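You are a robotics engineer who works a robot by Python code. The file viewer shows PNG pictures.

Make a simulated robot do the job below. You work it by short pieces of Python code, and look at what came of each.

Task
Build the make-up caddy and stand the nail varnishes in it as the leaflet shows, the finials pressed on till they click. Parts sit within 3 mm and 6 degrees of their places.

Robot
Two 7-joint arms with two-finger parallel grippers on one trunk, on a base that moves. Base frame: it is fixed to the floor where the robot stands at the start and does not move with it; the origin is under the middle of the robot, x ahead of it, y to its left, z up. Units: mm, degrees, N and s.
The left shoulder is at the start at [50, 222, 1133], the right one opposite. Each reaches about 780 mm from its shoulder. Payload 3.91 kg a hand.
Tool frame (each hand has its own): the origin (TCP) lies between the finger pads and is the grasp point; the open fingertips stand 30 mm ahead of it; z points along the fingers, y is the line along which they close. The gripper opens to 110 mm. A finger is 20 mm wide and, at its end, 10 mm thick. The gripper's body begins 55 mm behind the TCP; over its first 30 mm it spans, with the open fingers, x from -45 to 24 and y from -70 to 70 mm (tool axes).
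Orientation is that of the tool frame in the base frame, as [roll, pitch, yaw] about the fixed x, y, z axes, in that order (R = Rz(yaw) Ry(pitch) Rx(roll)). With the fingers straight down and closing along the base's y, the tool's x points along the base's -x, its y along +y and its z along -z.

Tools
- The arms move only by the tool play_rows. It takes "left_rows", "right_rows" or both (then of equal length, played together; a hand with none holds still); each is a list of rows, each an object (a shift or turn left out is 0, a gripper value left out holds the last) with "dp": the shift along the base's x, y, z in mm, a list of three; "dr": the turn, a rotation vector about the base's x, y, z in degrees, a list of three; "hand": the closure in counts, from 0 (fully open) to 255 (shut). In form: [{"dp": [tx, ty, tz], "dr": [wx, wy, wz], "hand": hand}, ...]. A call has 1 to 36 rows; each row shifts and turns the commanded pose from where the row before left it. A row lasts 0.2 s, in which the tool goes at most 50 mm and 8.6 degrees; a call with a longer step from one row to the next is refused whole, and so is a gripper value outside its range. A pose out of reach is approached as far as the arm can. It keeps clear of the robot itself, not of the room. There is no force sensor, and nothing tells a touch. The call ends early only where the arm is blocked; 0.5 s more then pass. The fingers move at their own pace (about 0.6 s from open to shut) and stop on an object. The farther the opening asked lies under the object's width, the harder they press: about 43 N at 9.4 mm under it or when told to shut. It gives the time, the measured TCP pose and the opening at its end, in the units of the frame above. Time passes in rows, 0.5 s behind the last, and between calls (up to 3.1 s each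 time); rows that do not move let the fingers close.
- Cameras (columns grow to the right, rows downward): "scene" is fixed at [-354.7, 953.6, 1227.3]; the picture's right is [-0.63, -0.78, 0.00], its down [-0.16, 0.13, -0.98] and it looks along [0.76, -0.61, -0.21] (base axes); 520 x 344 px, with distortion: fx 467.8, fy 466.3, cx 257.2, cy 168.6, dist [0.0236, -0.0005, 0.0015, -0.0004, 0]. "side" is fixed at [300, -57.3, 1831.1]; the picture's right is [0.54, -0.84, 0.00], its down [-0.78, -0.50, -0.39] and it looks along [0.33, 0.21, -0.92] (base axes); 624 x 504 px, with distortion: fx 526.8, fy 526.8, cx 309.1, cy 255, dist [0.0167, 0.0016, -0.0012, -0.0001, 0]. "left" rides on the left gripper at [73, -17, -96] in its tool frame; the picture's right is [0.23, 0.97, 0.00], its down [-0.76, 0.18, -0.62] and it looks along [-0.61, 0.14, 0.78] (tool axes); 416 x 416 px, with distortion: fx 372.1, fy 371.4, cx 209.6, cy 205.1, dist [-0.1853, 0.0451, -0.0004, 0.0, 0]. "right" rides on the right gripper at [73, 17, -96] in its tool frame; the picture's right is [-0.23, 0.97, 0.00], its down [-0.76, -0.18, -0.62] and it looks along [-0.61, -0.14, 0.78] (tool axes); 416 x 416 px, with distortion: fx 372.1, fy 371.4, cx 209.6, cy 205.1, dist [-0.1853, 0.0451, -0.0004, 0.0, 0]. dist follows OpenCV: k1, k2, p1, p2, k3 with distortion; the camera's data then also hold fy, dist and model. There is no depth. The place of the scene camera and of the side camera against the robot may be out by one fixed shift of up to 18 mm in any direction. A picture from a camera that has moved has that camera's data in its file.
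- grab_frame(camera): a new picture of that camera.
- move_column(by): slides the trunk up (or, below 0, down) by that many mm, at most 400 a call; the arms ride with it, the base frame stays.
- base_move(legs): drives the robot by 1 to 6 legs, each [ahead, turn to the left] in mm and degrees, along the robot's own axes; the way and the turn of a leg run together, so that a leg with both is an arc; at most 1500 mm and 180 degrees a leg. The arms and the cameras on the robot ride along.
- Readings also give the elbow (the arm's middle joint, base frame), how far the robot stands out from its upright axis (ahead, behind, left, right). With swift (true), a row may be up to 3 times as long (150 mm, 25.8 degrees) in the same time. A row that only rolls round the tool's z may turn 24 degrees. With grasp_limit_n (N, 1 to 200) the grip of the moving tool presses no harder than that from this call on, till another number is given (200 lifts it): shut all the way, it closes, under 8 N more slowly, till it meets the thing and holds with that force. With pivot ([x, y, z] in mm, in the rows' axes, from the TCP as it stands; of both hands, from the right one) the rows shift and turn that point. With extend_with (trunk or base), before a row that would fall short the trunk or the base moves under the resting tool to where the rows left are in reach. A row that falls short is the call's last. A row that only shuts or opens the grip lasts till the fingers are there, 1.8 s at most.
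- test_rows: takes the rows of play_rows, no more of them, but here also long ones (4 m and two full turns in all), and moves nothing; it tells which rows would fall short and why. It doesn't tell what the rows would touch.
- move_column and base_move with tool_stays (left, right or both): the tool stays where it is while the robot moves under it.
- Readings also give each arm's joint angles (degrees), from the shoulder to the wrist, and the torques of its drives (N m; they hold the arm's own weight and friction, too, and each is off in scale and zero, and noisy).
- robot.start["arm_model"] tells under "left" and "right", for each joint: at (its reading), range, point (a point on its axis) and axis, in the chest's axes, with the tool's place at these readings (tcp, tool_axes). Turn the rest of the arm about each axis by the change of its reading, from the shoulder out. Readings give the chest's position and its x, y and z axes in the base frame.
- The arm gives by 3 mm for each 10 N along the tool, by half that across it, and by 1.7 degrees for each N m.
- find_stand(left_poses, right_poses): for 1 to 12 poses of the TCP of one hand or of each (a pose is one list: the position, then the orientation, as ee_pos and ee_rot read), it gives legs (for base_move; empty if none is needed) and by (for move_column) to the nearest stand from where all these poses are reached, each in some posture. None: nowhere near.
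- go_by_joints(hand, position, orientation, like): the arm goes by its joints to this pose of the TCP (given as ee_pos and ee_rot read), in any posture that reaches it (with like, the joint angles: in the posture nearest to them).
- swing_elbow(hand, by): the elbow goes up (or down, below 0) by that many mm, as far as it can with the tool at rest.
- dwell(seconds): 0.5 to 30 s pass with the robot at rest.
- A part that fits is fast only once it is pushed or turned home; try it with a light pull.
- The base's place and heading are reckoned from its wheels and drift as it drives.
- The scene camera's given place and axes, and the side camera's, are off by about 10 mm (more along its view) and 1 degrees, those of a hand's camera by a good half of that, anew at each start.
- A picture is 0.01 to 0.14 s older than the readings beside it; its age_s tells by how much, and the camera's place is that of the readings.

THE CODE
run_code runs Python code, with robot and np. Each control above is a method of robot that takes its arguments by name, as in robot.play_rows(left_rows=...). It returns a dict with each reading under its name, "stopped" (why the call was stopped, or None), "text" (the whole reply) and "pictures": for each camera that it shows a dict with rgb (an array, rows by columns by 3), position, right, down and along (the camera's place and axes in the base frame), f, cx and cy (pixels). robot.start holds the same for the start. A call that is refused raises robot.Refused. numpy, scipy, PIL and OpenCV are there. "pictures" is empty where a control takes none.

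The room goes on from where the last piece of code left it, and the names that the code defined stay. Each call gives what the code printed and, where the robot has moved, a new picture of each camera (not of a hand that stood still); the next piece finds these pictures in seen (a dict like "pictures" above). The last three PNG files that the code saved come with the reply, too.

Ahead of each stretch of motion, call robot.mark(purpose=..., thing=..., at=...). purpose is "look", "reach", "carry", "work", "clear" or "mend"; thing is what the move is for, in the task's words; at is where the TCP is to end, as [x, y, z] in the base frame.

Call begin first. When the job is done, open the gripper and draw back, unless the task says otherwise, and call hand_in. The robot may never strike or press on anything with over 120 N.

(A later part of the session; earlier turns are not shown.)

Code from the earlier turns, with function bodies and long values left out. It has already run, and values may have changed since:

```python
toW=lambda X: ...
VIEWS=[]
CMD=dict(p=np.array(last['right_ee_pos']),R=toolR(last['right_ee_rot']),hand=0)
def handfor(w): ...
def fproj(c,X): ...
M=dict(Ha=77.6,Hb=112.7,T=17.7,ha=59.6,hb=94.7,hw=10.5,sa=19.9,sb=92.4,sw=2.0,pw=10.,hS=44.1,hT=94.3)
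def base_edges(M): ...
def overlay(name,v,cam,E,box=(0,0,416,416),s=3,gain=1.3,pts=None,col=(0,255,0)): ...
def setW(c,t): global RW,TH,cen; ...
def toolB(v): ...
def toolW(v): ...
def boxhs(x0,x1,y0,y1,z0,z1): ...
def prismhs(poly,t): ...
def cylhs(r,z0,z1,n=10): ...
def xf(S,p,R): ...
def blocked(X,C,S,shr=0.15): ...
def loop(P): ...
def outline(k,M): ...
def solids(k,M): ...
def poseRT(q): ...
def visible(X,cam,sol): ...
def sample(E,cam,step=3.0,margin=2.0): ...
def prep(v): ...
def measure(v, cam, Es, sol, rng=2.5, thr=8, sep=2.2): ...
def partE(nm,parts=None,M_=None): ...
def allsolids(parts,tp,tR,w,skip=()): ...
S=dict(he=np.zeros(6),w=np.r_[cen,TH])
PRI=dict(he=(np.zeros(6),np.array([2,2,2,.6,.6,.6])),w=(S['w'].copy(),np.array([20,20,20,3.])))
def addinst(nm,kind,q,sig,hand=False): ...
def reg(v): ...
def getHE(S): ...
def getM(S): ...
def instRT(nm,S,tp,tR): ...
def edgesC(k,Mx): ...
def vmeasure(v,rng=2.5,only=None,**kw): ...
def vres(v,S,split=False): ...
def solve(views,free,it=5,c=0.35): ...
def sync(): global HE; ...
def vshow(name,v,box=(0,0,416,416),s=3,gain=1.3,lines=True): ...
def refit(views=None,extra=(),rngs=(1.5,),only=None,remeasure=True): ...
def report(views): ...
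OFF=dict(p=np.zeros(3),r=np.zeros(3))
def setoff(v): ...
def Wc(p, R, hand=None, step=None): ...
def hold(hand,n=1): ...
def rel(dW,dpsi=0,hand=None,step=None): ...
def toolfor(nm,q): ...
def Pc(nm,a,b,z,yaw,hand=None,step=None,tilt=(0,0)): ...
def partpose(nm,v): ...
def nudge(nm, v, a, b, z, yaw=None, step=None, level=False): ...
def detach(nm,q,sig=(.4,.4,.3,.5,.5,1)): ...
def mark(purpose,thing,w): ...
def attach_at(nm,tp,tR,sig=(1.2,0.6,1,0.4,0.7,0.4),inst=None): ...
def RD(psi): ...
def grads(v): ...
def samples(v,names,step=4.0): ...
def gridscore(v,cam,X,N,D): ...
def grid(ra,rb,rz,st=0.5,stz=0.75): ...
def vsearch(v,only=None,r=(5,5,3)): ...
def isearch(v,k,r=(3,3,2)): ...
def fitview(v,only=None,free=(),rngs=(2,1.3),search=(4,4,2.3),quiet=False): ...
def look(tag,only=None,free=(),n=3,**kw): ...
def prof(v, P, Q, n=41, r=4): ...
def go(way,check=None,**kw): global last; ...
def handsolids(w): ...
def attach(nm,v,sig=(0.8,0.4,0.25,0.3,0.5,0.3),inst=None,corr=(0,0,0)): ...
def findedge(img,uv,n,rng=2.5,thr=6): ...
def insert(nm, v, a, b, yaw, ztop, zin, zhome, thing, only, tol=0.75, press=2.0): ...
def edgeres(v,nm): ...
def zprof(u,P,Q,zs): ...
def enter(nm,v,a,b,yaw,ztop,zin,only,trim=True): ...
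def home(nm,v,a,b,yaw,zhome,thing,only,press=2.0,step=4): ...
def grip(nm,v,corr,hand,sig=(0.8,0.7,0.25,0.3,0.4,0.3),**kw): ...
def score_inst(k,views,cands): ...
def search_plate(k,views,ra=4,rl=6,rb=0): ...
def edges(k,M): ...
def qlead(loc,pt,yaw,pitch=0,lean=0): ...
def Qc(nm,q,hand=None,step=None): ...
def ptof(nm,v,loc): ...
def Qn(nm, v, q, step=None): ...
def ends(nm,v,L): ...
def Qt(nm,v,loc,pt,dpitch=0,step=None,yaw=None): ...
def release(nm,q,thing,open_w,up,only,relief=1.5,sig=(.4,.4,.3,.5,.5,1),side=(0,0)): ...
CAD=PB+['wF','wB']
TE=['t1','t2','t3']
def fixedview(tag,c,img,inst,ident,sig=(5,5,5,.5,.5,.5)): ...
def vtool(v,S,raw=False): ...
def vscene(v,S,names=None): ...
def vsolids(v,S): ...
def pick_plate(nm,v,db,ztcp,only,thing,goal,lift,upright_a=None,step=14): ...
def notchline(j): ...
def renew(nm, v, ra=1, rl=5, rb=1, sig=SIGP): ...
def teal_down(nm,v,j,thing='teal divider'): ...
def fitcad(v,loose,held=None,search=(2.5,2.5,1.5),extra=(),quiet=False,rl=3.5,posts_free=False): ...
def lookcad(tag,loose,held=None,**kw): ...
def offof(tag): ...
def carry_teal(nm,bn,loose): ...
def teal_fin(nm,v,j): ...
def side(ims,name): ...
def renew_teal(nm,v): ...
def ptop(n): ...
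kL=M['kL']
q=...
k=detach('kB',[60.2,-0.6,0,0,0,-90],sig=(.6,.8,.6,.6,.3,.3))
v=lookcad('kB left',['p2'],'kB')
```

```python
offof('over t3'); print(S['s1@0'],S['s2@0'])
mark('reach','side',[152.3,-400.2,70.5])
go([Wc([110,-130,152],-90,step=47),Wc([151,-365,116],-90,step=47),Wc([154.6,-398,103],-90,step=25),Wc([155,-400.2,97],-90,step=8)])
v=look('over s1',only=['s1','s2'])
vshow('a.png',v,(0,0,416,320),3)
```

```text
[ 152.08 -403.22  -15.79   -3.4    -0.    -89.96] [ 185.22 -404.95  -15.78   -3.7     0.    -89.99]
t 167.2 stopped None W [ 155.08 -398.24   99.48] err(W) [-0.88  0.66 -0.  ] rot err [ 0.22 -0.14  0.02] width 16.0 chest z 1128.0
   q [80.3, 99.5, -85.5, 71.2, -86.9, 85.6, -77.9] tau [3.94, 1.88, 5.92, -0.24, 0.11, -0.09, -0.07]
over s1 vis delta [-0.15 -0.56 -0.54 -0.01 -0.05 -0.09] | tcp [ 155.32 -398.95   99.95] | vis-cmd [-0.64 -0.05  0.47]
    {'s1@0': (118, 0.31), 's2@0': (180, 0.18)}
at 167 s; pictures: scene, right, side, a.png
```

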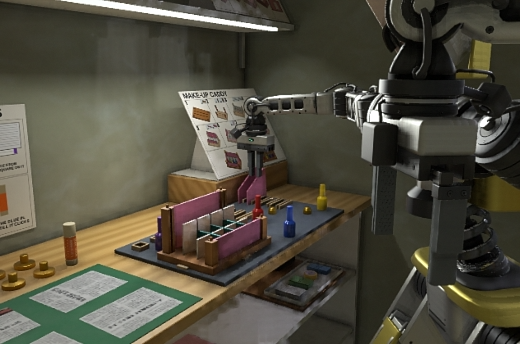

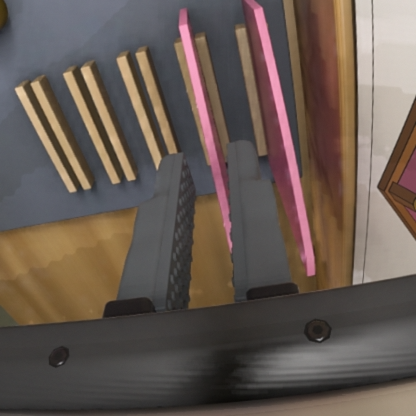

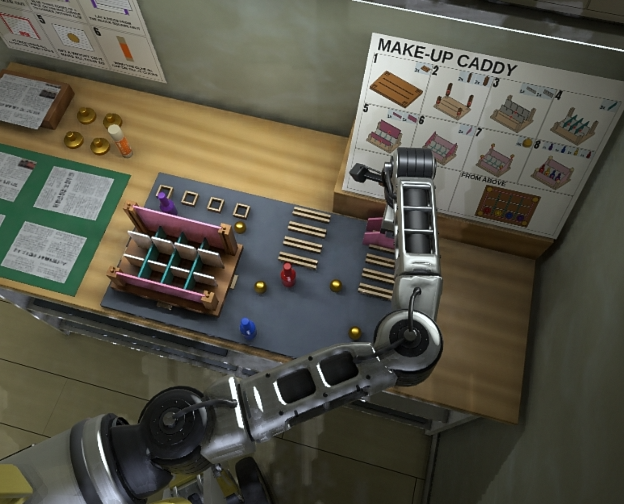

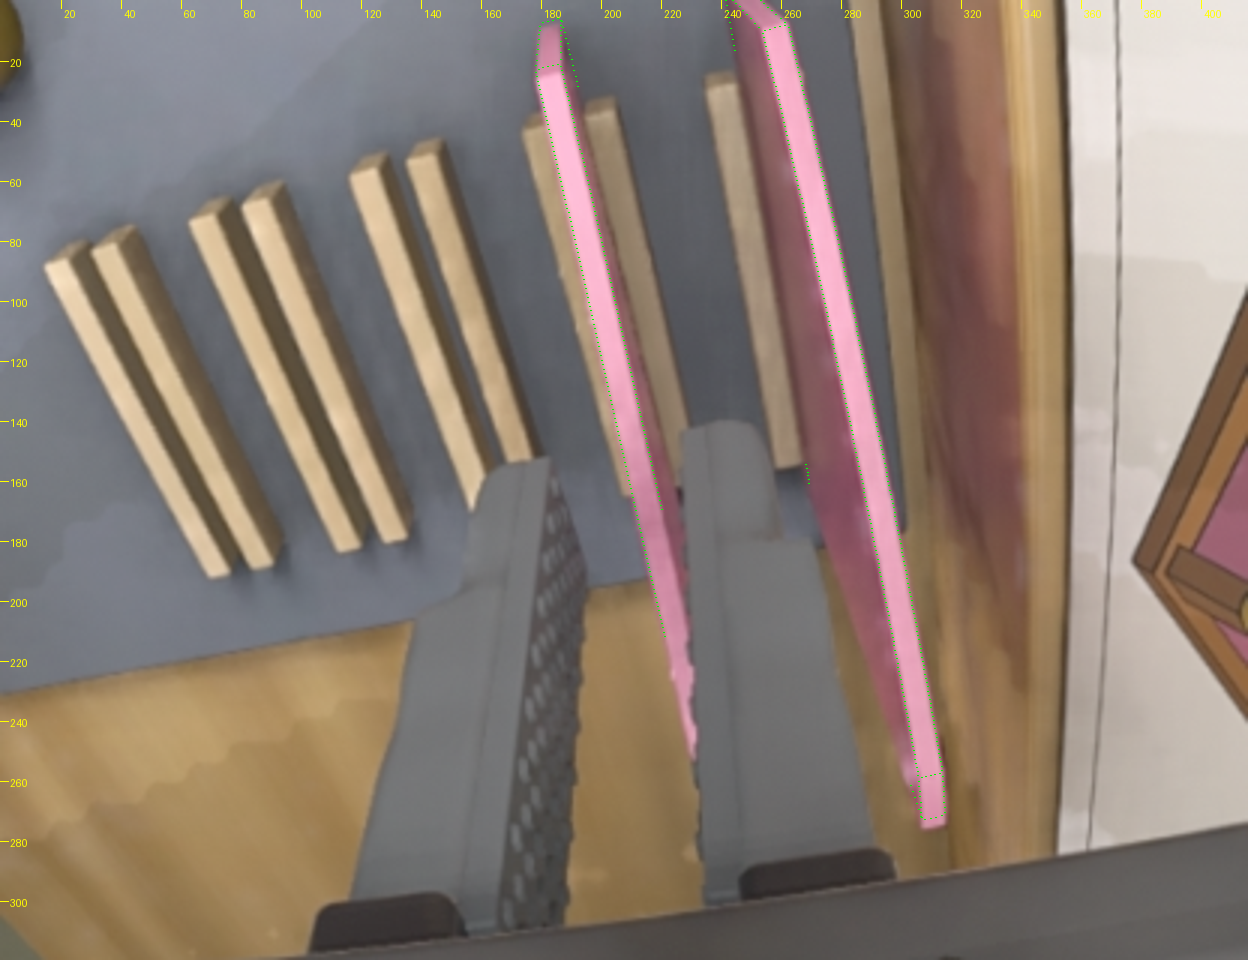

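```python
S['s2@0'][1]=-403.4
vs=[w for w in VIEWS if w['tag'] in ('to teal','over t1','t1 lifted','over t2','t2 lifted','over t3','at t3','t3 lifted','over s1')]
for w in vs: print(w['tag'],list(w['m'].keys()))
print({k:PRI[k] for k in ['sL','s0','s1','sf','s1@0','s2@0']})
```

```text
to teal ['kF@0', 't1@0', 't2@0', 't3@0', 's1@0']
over t1 ['t1@0', 't2@0', 't3@0', 's1@0']
t1 lifted ['t1@h', 't2@0', 't3@0']
over t2 ['t2@0', 't3@0', 's1@0']
t2 lifted ['kF@0', 't2@h', 't3@0', 's1@0', 's2@0']
over t3 ['t3@0', 's1@0', 's2@0']
at t3 ['t3@0', 's1@0', 's2@0']
t3 lifted ['kF@0', 't3@h', 's1@0', 's2@0']
over s1 ['s1@0', 's2@0']
{'sL': (array([54.5]), array([1.5])), 's0': (array([41.1]), array([1.5])), 's1': (array([98.1]), array([1.5])), 'sf': (array([10.]), array([1.5])), 's1@0': (array([ 152. , -403. ,  -15.8,   -3. ,    0. ,  -90. ]), array([2. , 2. , 0.2, 3. , 0.1, 0.7])), 's2@0': (array([ 185.1, -405. ,  -15.8,   -4. ,    0. ,  -90. ]), array([2. , 2. , 0.2, 3. , 0.1, 0.7]))}
at 167 s; pictures: none, as the robot has not moved
```

```python
PRI['s2@0'][0][1]=-403.4
S[v['id']][:]=[0,-1.5,-0.5,0,0,0]
for rng in (2.5,2.0,1.5,1.3):
    for w in vs: vmeasure(w,rng,['s1','s2','t1','t2','t3','kF'])
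    sd=solve(vs,['s1@0','s2@0','sL','s0','s1','sf']+[w['id'] for w in vs],c=max(.35,rng/4)); M.update(getM(S))
print(S['s1@0'],S['s2@0'],[M[k] for k in ['sL','s0','s1','sf']],[sd[k] for k in ['sL','s0','s1','sf']])
for w in vs: print(w['tag'],S[w['id']].round(2),{k:(len(r),round(float(np.median(np.abs(r))),2)) for k,r in vres(w,S,True).items()})
vshow('a.png',v,(130,0,330,300),4); vshow('b.png',vs[-2],(280,0,416,280),4)
```

```text
[ 152.09 -403.56  -15.8    -3.84    0.03  -90.03] [ 185.42 -403.65  -15.91   -3.97    0.02  -89.99] [np.float64(54.85627713894247), np.float64(42.500881260871644), np.float64(99.08524224238957), np.float64(10.534633981563436)] [array([0.18]), array([0.32]), array([0.49]), array([0.73])]
to teal [ 0.35  0.37  0.16  0.02  0.01 -0.01] {'kF@0': (67, 0.1), 't1@0': (14, 0.21), 't2@0': (112, 0.14), 't3@0': (125, 0.18), 's1@0': (43, 0.12)}
over t1 [ 0.11 -0.82 -0.16 -0.02 -0.   -0.02] {'t1@0': (129, 0.21), 't2@0': (141, 0.1), 't3@0': (164, 0.22), 's1@0': (17, 0.38)}
t1 lifted [-0.   -0.02  0.38 -0.02 -0.02  0.03] {'t1@h': (114, 0.63), 't2@0': (120, 0.27), 't3@0': (126, 0.19), 's1@0': (54, 0.15)}
over t2 [ 0.68 -0.13  0.44  0.   -0.02 -0.04] {'t2@0': (112, 0.23), 't3@0': (158, 0.21), 's1@0': (165, 0.1)}
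t2 lifted [ 0.48  0.45 -0.15  0.   -0.02  0.05] {'kF@0': (3, 0.14), 't2@h': (120, 0.41), 't3@0': (126, 0.18), 's1@0': (180, 0.1), 's2@0': (26, 0.2)}
over t3 [ 0.91  0.78  0.91 -0.01  0.04  0.08] {'t3@0': (122, 0.15), 's1@0': (207, 0.2), 's2@0': (180, 0.08)}
at t3 [ 1.27 -0.76  0.06  0.01 -0.01  0.07] {'t3@0': (143, 0.3), 's1@0': (190, 0.19), 's2@0': (81, 0.13)}
t3 lifted [ 0.43  0.1  -0.01  0.   -0.02  0.06] {'kF@0': (11, 0.21), 't3@h': (117, 0.35), 's1@0': (179, 0.13), 's2@0': (119, 0.1)}
over s1 [ 0.47  0.47 -0.33 -0.   -0.01 -0.01] {'s1@0': (118, 0.24), 's2@0': (180, 0.21)}
at 167 s; pictures: a.png, b.png
```

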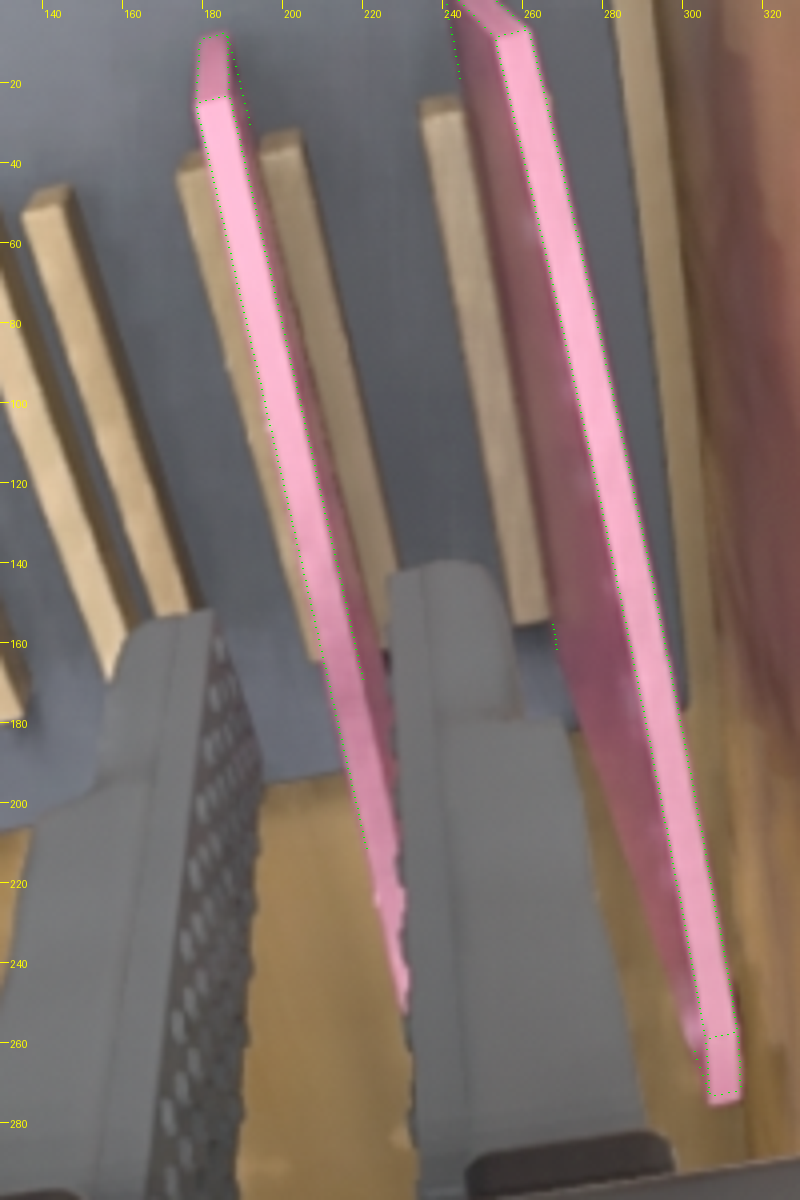

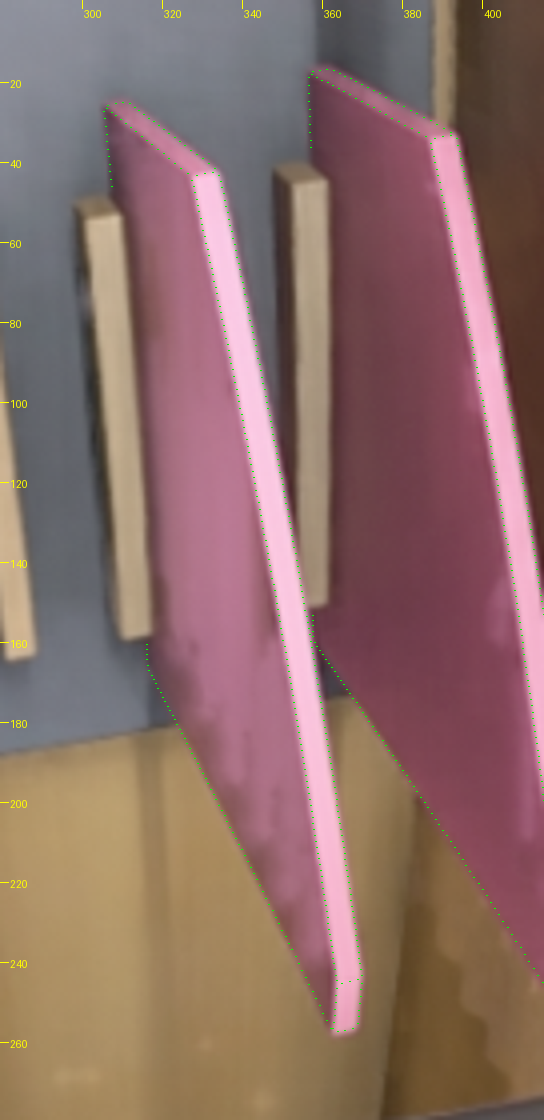

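```python
S['sL'][:]=54.7; M.update(getM(S))
v=pick_plate('s1',v,3,70,['s1','s2'],'side',[-3,95,86],[[-8,8,60],[-35,45,115]],upright_a=152.4)
vshow('a.png',v,(0,0,416,320),3)
```

```text
t 168.1 stopped None W [ 153.22 -402.78   69.38] err(W) [-0.68 -1.24  0.06] rot err [ 0.18 -0.26  0.07] width 16.0 chest z 1128.0
   q [77.6, 99.4, -89.8, 70.8, -84.1, 79.3, -78.6] tau [3.56, 2.58, 5.85, -0.56, 0.17, -0.09, -0.05]
at s1 vis delta [ 1.5  -0.41  0.15 -0.   -0.07 -0.06] | tcp [ 153.56 -402.11   68.44] | vis-cmd [-0.34 -0.57 -0.88]
    {'s1@0': (130, 0.37), 's2@0': (197, 0.27)}
t 168.8 stopped None W [ 150.85 -401.66   69.68] err(W) [-1.49 -0.12  0.36] rot err [ 0.18 -0.36  0.17] width 2.9 chest z 1128.0
   q [77.6, 99.8, -89.7, 71.5, -84.1, 79.2, -78.4] tau [3.46, 2.47, 5.71, -1.1, 0.16, 0.04, -0.16]
seen in hand [  -1.31    0.26   84.24  179.91   -0.1  -179.87]
t 170.1 stopped None W [ 114.5  -359.18  181.98] err(W) [-2.84 -2.65 -2.34] rot err [ 0.18 -0.36  0.07] width 2.9 chest z 1128.0
   q [80.9, 104.8, -70.7, 87.5, -88.2, 100.4, -66.2] tau [3.32, 0.54, 6.56, -0.38, 0.23, 0.07, -0.09]
s1 lifted vis delta [ 0.28 -0.31  0.26 -0.01 -0.01 -0.01] | tcp [ 114.13 -357.9   182.57] | vis-cmd [-3.21 -1.36 -1.74]
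    {'s1@h': (133, 0.12), 's2@0': (145, 0.13)}
[  -1.31    0.35   84.28  180.16   -0.11 -180.03]
at 170 s; pictures: scene, right, side, a.png
```

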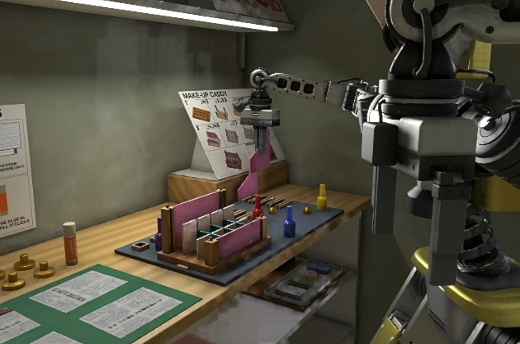

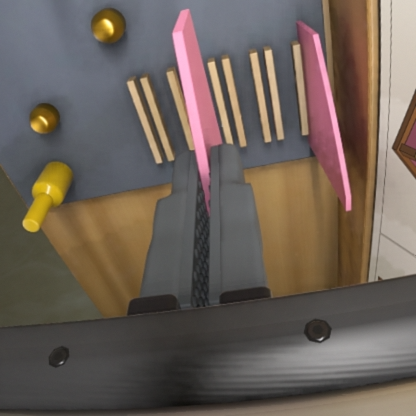

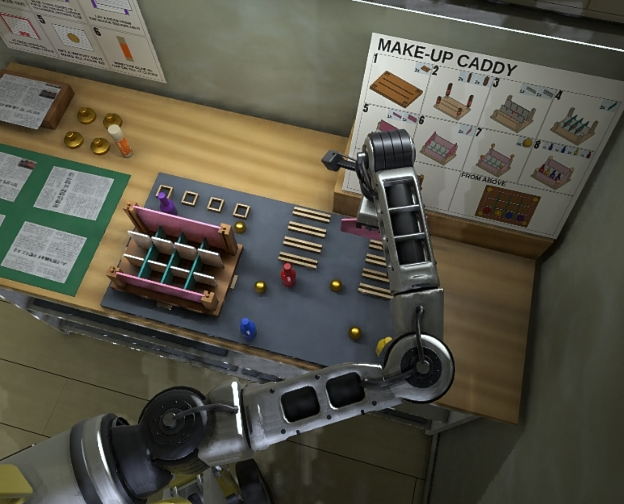

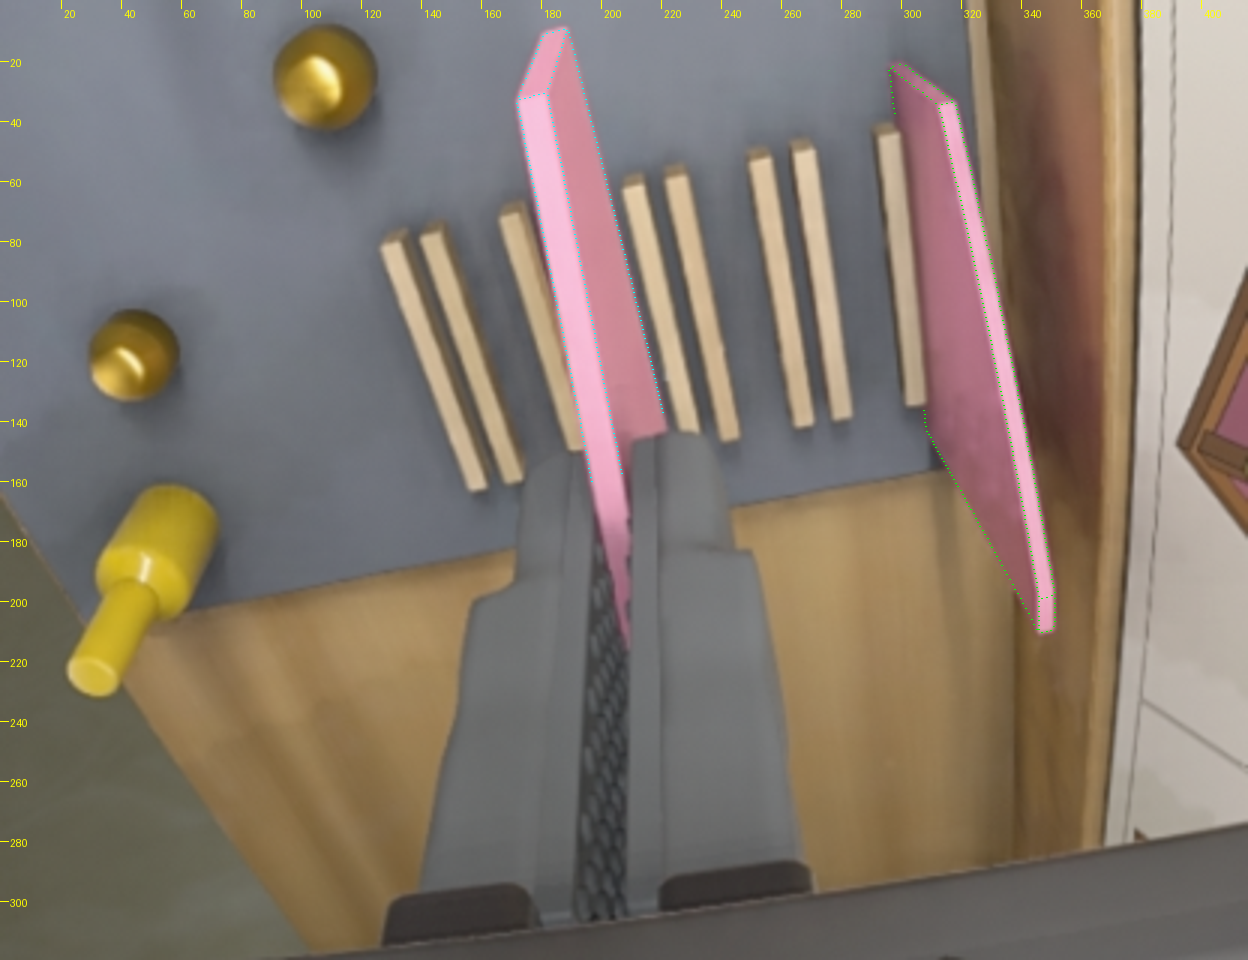

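```python
sL=M['sL']; SN=(-sL,0,0); SF=(sL,0,0)
offof('t3 hover'); OFF['p']=np.array([-1.2,-0.3,-0.3])
go([Pc('s1',40,-285,106,-62,step=45),Pc('s1',-18,-160,109,-12,step=45),Pc('s1',-20,-60,109,0,step=45),Pc('s1',-14,70,109,0,step=45),Pc('s1',-4,94.5,107,0,step=16)])
v=lookcad('s1 hover',['p1','p2'],'s1'); ends('s1',v,sL); print(ptop('p2'),ptop('p1'))
vshow('a.png',v,(0,0,416,320),3)
```

```text
t 174.4 stopped None W [ -4.45  93.05 191.68] err(W) [-0.18 -1.63  0.1 ] rot err [-0.08  0.16 -0.09] width 2.9 chest z 1125.0
   q [93.3, 42.4, -79.2, 95.4, -86.3, 103.1, -85.4] tau [12.92, -0.6, 6.97, 0.04, 0.04, -0.11, -0.04]
s1 hover vis delta [-0.96 -0.68 -0.2  -0.01  0.11  0.1 ] | tcp [ -5.06  93.69 192.13] | vis-cmd [-0.78 -1.    0.55]
    {'base@0': (125, 0.16), 'p1@s7': (2, 0.09), 'p2@s9': (14, 0.35), 'p4@s': (66, 0.26), 'kF@s': (109, 0.12), 'wF@s14': (92, 0.08), 'wB@s15': (135, 0.1), 'kB@s': (115, 1.22), 't1@s3': (84, 0.27), 't2@s2': (99, 0.18), 't3@s1': (84, 0.2), 's1@h': (125, 0.22)}
    {'p1': [-60.26, 95.51, -10.29, 0.12, 0.08, 89.95], 'p2': [59.94, 94.95, -9.99, -0.06, 0.16, -0.36]}
s1 hover near [-58.51  93.76 108.02] far [ 50.89  93.38 107.66] lean,pitch,yaw [ 0.15  0.19 -0.2 ]
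[ 60.25  95.07 100.76] [-60.13  95.59  50.91]
at 174 s; pictures: scene, right, side, a.png
```

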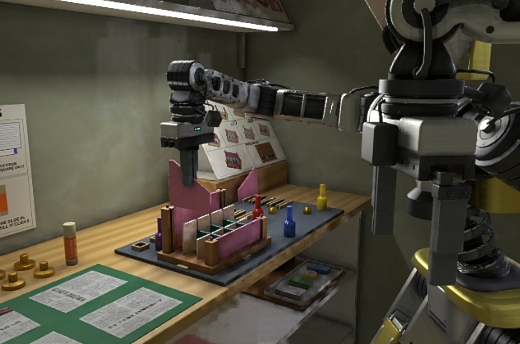

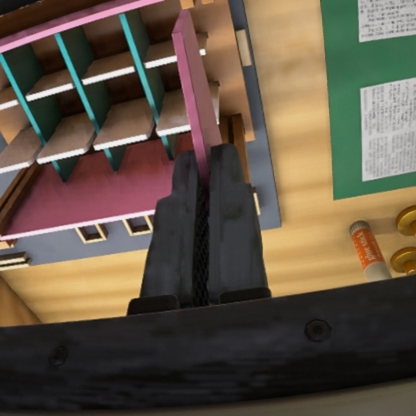

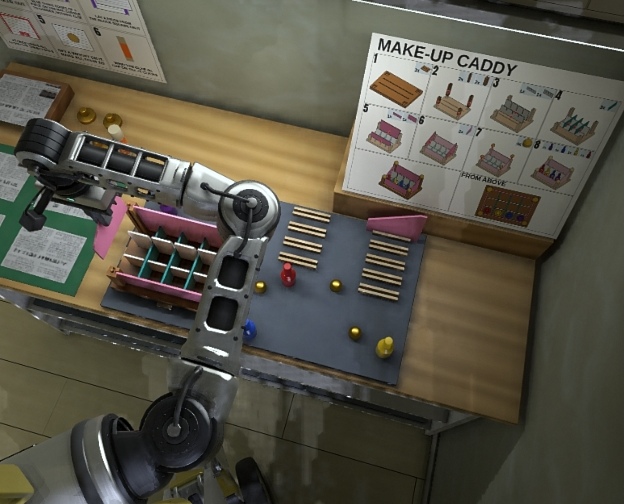

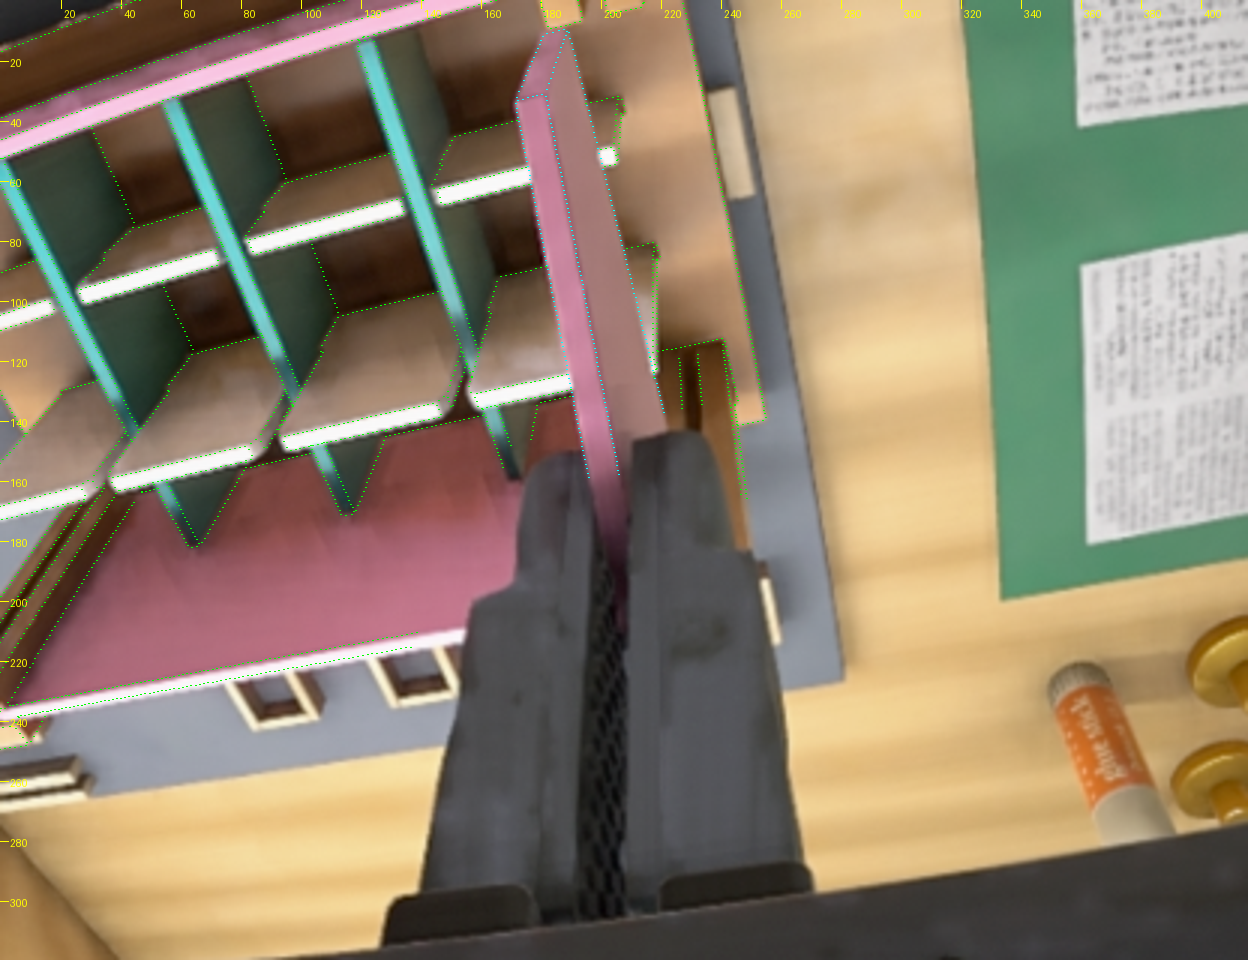

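```python
k=renew('kB',v,ra=.5,rl=1.5,rb=.5,sig=(.5,.5,.6,1,.2,.3)); fitview(v,CAD+TE+['kF','kB','s1'],free=[k,'s1@h'],search=None,rngs=(1.5,1.3)); print(S[k]); q=ends('s1',v,sL)
go([Qn('s1',v,qlead(SF,(53.0,95.0,103.3),q[5],q[4],q[3]),step=3)])
v=lookcad('s1 low',[],'s1'); ends('s1',v,sL)
```

```text
s1 hover vis delta [-1.05 -0.5   0.01 -0.05  0.1   0.1 ] | tcp [ -5.15  93.87 192.34] | vis-cmd [-0.87 -0.82  0.76]
    {'base@0': (124, 0.15), 'p1@s7': (2, 0.08), 'p2@s9': (14, 0.3), 'p4@s': (65, 0.22), 'kF@s': (110, 0.12), 'wF@s14': (92, 0.07), 'wB@s15': (139, 0.12), 'kB@s2': (118, 0.09), 't1@s3': (83, 0.17), 't2@s2': (100, 0.18), 't3@s1': (83, 0.19), 's1@h': (125, 0.24)}
[ 59.97  -0.6    0.34  -0.74   0.01 -89.96]
s1 hover near [-58.57  93.88 108.23] far [ 50.83  93.54 107.89] lean,pitch,yaw [ 0.12  0.18 -0.18]
t 175.2 stopped None W [ -2.51  95.35 186.88] err(W) [-0.41 -0.8  -0.11] rot err [ 0.02  0.16 -0.19] width 2.9 chest z 1125.0
   q [92.7, 42.2, -79.4, 94.9, -86.8, 102.5, -85.8] tau [12.63, -1.39, 6.26, -0.82, 0.09, -0.09, -0.18]
s1 low vis delta [-0.96  0.9  -0.57 -0.05  0.06  0.15] | tcp [ -3.11  95.38 187.3 ] | vis-cmd [-1.01 -0.76  0.31]
    {'base@0': (122, 0.16), 'p1@s7': (3, 0.08), 'p2@s9': (15, 0.35), 'p4@s': (56, 0.27), 'kF@s': (104, 0.13), 'wF@s14': (93, 0.09), 'wB@s15': (143, 0.12), 'kB@s2': (115, 0.07), 't1@s3': (77, 0.15), 't2@s2': (99, 0.2), 't3@s1': (91, 0.21), 's1@h': (123, 0.25)}
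    {}
s1 low near [-56.62  95.63 103.24] far [ 52.77  95.17 102.79] lean,pitch,yaw [ 0.25  0.24 -0.24]
at 175 s; pictures: scene, right, side
```

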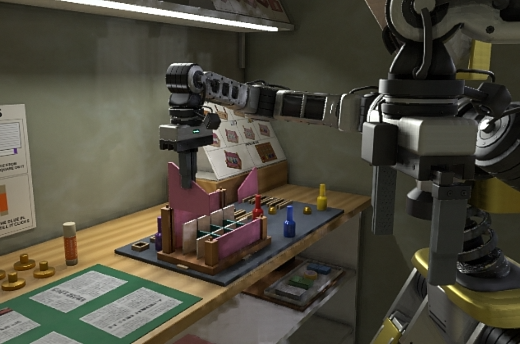

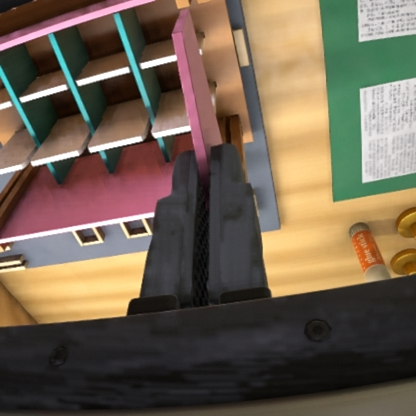

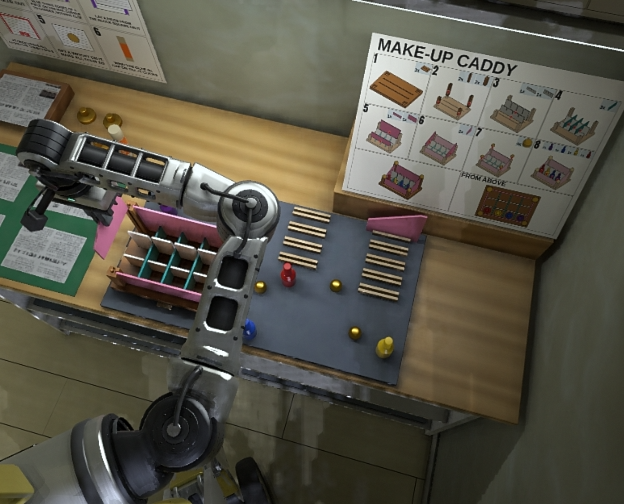

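```python
go([rel([0.3,0,-6.5],step=2.2)])
v=lookcad('s1 corner',[],'s1'); q=ends('s1',v,sL); print(S['s1@h'])
```

```text
t 176.0 stopped None W [ -3.08  94.91 179.18] err(W) [-1.28 -1.24 -1.31] rot err [ 0.02  0.16 -0.19] width 2.9 chest z 1125.0
   q [92.0, 42.4, -79.7, 95.2, -87.4, 101.7, -85.7] tau [12.18, -0.48, 6.8, 0.21, 0.08, -0.11, -0.12]
s1 corner vis delta [-0.95 -0.55 -0.11 -0.    0.1  -0.  ] | tcp [ -3.42  95.99 179.53] | vis-cmd [-1.61 -0.15 -0.96]
    {'base@0': (120, 0.11), 'p1@s7': (3, 0.14), 'p2@s9': (14, 0.31), 'p4@s': (45, 0.26), 'kF@s': (104, 0.19), 'wF@s14': (90, 0.12), 'wB@s15': (130, 0.15), 'kB@s2': (98, 0.08), 't1@s3': (70, 0.15), 't2@s2': (98, 0.19), 't3@s1': (92, 0.23), 's1@h': (118, 0.24)}
    {}
s1 corner near [-56.72  95.98  95.37] far [52.68 95.53 95.13] lean,pitch,yaw [ 0.09  0.12 -0.24]
[  -1.4     0.38   84.28  180.5    -0.12 -180.05]
at 176 s; pictures: scene, right, side
```

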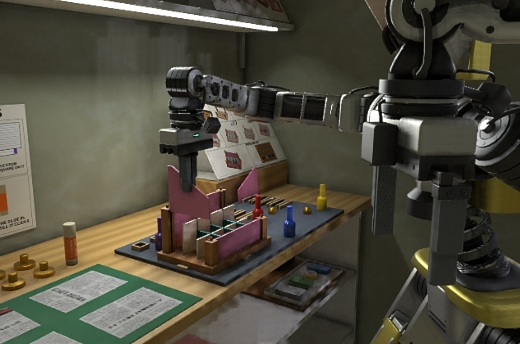

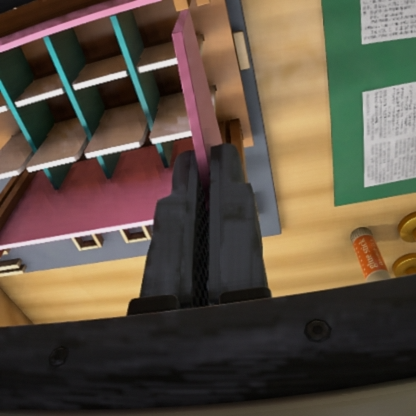

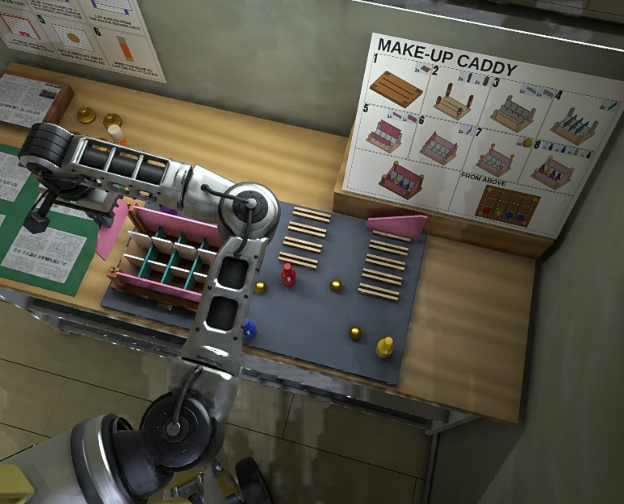

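```python
go([Qn('s1',v,[-0.3,95.45,82,q[3],0,q[5]],step=6.7),Qn('s1',v,[-0.1,95.35,54.2,q[3],0,q[5]],step=9.5)])
v=lookcad('s1 mid',['p1'],'s1'); q=ends('s1',v,sL); print(S['s1@h'],ptop('p1'))
side([vshow(None,v,(150,0,230,70),8),vshow(None,v,(150,0,230,70),8,lines=False)],'a.png')
```

```text
t 177.5 stopped None W [ -0.43  94.64 138.78] err(W) [-0.36 -1.1  -0.66] rot err [ 0.02  0.28 -0.19] width 2.9 chest z 1131.2
   q [87.0, 43.4, -81.9, 96.4, -91.5, 96.6, -86.2] tau [13.12, -0.43, 6.48, -0.2, 0.09, -0.04, -0.12]
s1 mid vis delta [-0.95  0.18  0.65 -0.06  0.08  0.12] | tcp [ -1.04  94.85 139.28] | vis-cmd [-0.98 -0.89 -0.16]
    {'base@0': (121, 0.14), 'p1@s8': (11, 0.28), 'p2@s9': (5, 0.25), 'p4@s': (3, 0.28), 'kF@s': (108, 0.16), 'wF@s14': (98, 0.09), 'wB@s15': (140, 0.12), 'kB@s2': (81, 0.11), 't1@s3': (39, 0.18), 't2@s2': (113, 0.22), 't3@s1': (90, 0.25), 's1@h': (119, 0.26)}
    {'p1': [-60.28, 95.51, -10.29, 0.02, 0.12, 90.13]}
s1 mid near [-54.37  94.97  55.14] far [55.03 94.49 54.84] lean,pitch,yaw [ 0.13  0.16 -0.25]
[  -1.41    0.36   84.28  180.45   -0.13 -180.07] [-60.26  95.63  50.91]
at 177 s; pictures: scene, right, side, a.png
```

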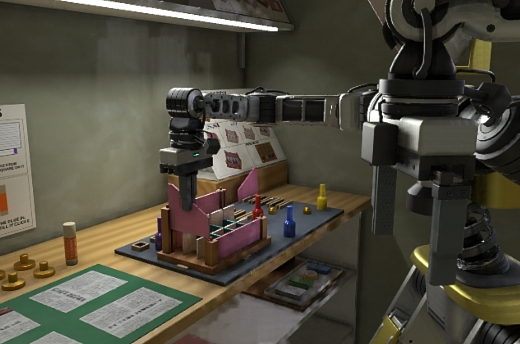

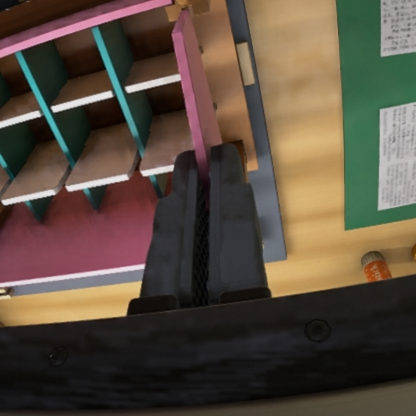

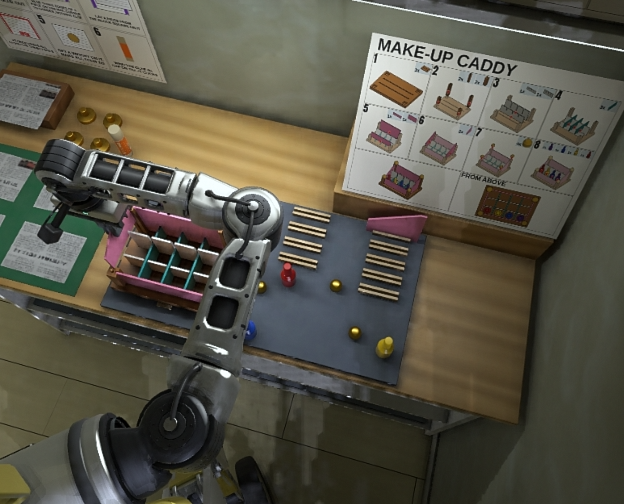

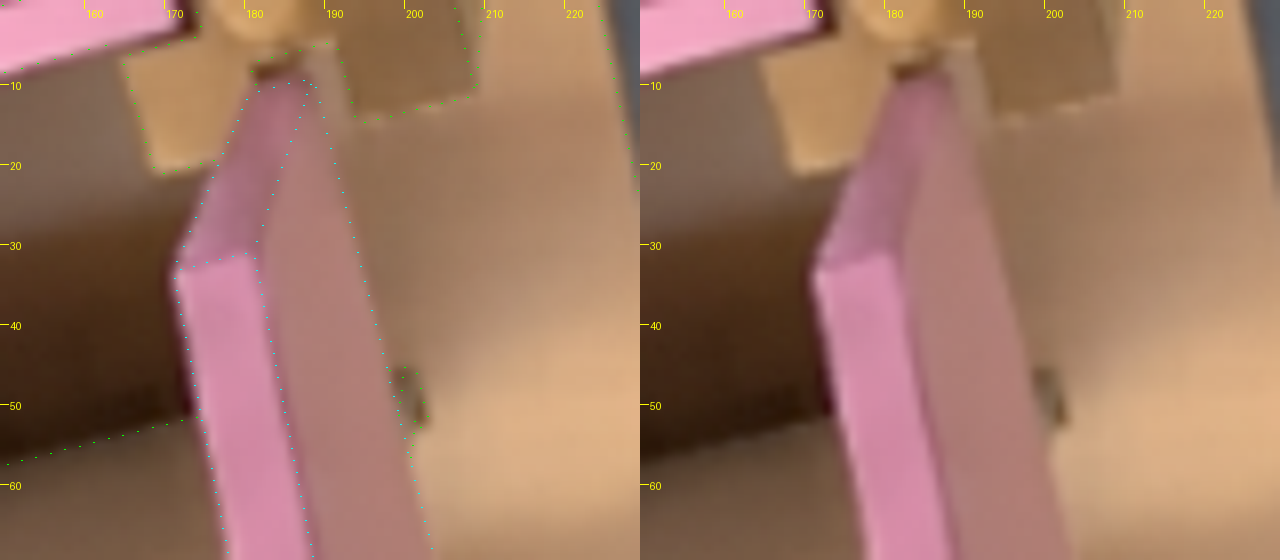

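```python
go([rel([-0.1,0.55,-2.0]),rel([-0.1,0.55,-8],step=2.0)])
v=lookcad('s1 in',['p1'],'s1'); q=ends('s1',v,sL); print(S['s1@h'],ptop('p1'))
side([vshow(None,v,(150,0,230,70),8),vshow(None,v,(150,0,230,70),8,lines=False)],'a.png')
```

```text
t 178.8 stopped None W [ -0.8   96.03 129.58] err(W) [-0.63 -0.26 -1.86] rot err [ 0.02  0.28 -0.19] width 2.9 chest z 1131.2
   q [86.1, 43.3, -82.3, 96.4, -92.2, 95.7, -86.1] tau [12.78, -0.84, 6.81, 0.83, 0.13, -0.09, -0.11]
s1 in vis delta [-0.71 -1.02 -0.46 -0.07  0.02  0.06] | tcp [ -1.25  95.57 130.67] | vis-cmd [-1.09 -0.72 -0.76]
    {'base@0': (119, 0.11), 'p1@s9': (15, 0.33), 'p2@s9': (4, 0.09), 'p4@s': (3, 0.29), 'kF@s': (108, 0.14), 'wF@s14': (101, 0.11), 'wB@s15': (129, 0.12), 'kB@s2': (77, 0.13), 't1@s3': (30, 0.15), 't2@s2': (115, 0.19), 't3@s1': (89, 0.3), 's1@h': (120, 0.26)}
    {'p1': [-60.28, 95.51, -10.29, 0.01, 0.09, 90.18]}
s1 in near [-54.63  95.7   46.62] far [54.76 95.16 46.16] lean,pitch,yaw [ 0.11  0.24 -0.28]
[  -1.5     0.36   84.28  180.45   -0.12 -180.07] [-60.27  95.61  50.91]
at 179 s; pictures: scene, right, side, a.png
```

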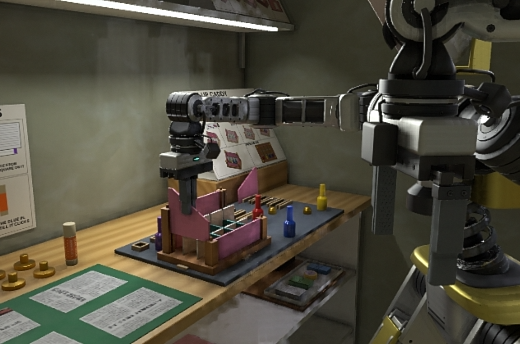

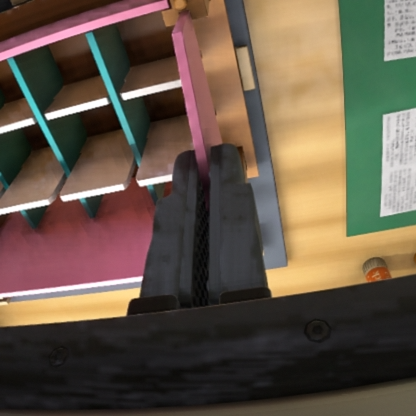

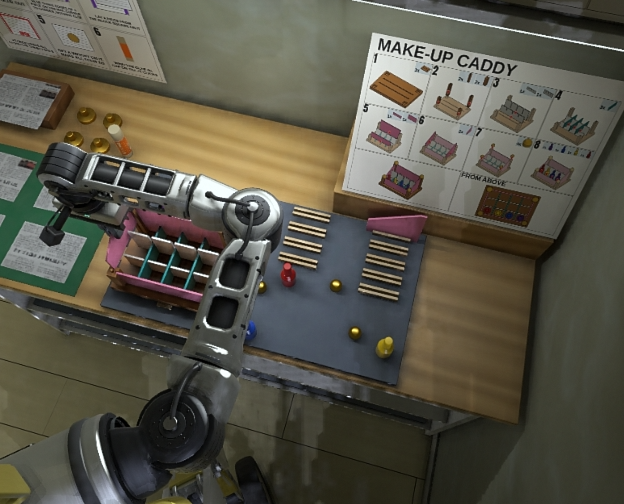

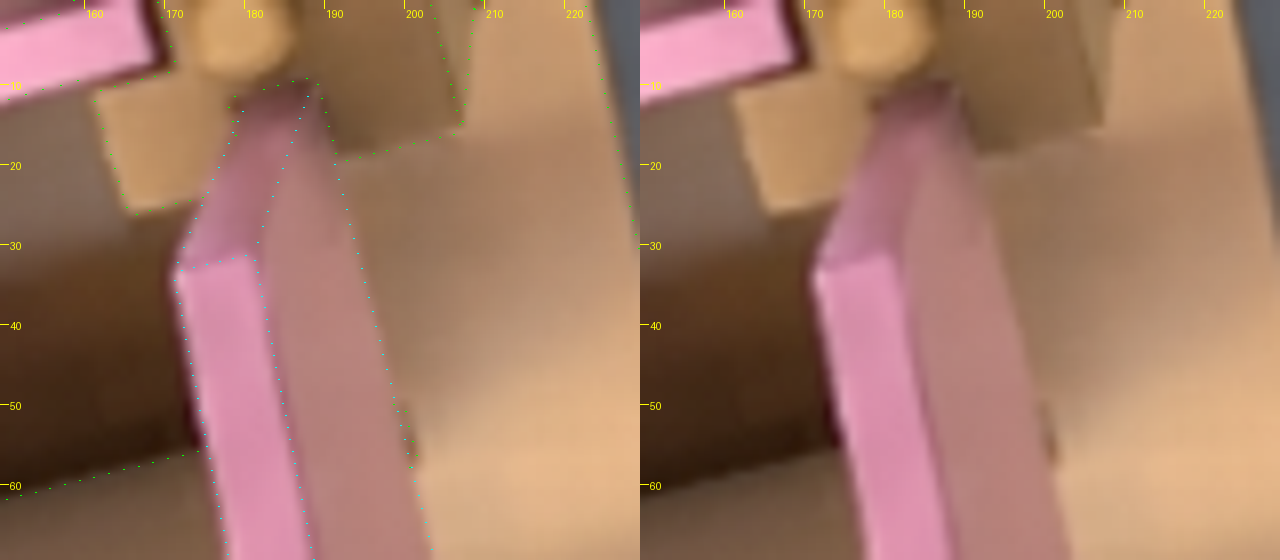

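```python
setoff(v); mark('work','side',toolfor('s1',[0,95.3,0,0,0,0])[0])
go([Qn('s1',v,[-0.1,95.35,4,q[3],0.1,q[5]],step=7),Qn('s1',v,[-0.1,95.3,-1.5,q[3],0.1,q[5]],step=3)])
v=lookcad('s1 home',['p1'],'s1'); q=ends('s1',v,sL)
if q[2]<0.9:
    mark('clear','side',toW(CMD['p'])+[0,0,60])
    go([rel([0,0,1]),rel([0,0,1],hand=handfor(16)),rel([0,0,60],step=30)])
    k=detach('s1',[0,95.3,0,0,0,-0.2],sig=(.8,.6,.6,.6,.3,.3))
    v=lookcad('s1 left',['p1','p2'],'s1'); print(S[k],ptop('p1'),ptop('p2'))
vshow('a.png',v,(0,0,416,320),3)
```

```text
t 180.9 stopped None W [-1.53 95.43 83.78] err(W) [-0.99 -0.73  0.23] rot err [0.32 0.32 0.21] width 2.9 chest z 1131.3
   q [81.2, 43.6, -84.4, 96.4, -96.4, 90.3, -86.8] tau [10.96, -0.25, 5.72, -0.17, 0.09, -0.04, -0.17]
s1 home vis delta [-0.78 -0.14 -1.12 -0.08  0.02  0.06] | tcp [-1.58 95.13 83.94] | vis-cmd [-1.04 -1.03  0.39]
    {'base@0': (107, 0.2), 'p1@s10': (50, 0.12), 'kF@s': (92, 0.24), 'wF@s14': (114, 0.25), 'wB@s15': (121, 0.17), 'kB@s2': (2, 0.4), 't1@s3': (4, 0.12), 't2@s2': (74, 0.19), 't3@s1': (107, 0.42), 's1@h': (74, 0.36)}
    {'p1': [-60.28, 95.56, -10.31, -0.11, 0.13, 90.02]}
s1 home near [-54.84  94.96  -0.29] far [54.56 95.01 -0.41] lean,pitch,yaw [-0.    0.06  0.03]
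t 182.3 stopped None W [ -0.52  94.35 144.38] err(W) [ 0.02 -1.81  0.83] rot err [0.02 0.12 0.31] width 15.8 chest z 1131.2
   q [87.1, 43.4, -81.1, 96.7, -91.6, 97.5, -86.4] tau [12.5, -1.22, 6.79, -0.42, 0.14, -0.01, -0.16]
s1 left vis delta [-0.72  0.29  0.51 -0.03  0.06  0.04] | tcp [ -1.07  93.97 144.32] | vis-cmd [-0.53 -2.19  0.78]
    {'base@0': (110, 0.12), 'p1@s11': (12, 0.1), 'p2@s10': (18, 0.15), 'p4@s': (5, 0.49), 'kF@s': (100, 0.17), 'wF@s14': (109, 0.13), 'wB@s15': (146, 0.13), 'kB@s2': (81, 0.1), 't1@s3': (48, 0.12), 't2@s2': (110, 0.2), 't3@s1': (84, 0.26), 's1@s': (130, 0.33)}
    {'p1': [-60.28, 95.55, -10.31, -0.05, 0.06, 89.96], 'p2': [59.93, 95.0, -9.99, -0.36, -0.01, -0.47]}
[ 0.06 94.87 -0.05 -0.09  0.03 -0.  ] [-60.33  95.61  50.9 ] [ 59.92  95.7  100.75]
at 182 s; pictures: scene, right, side, a.png
```

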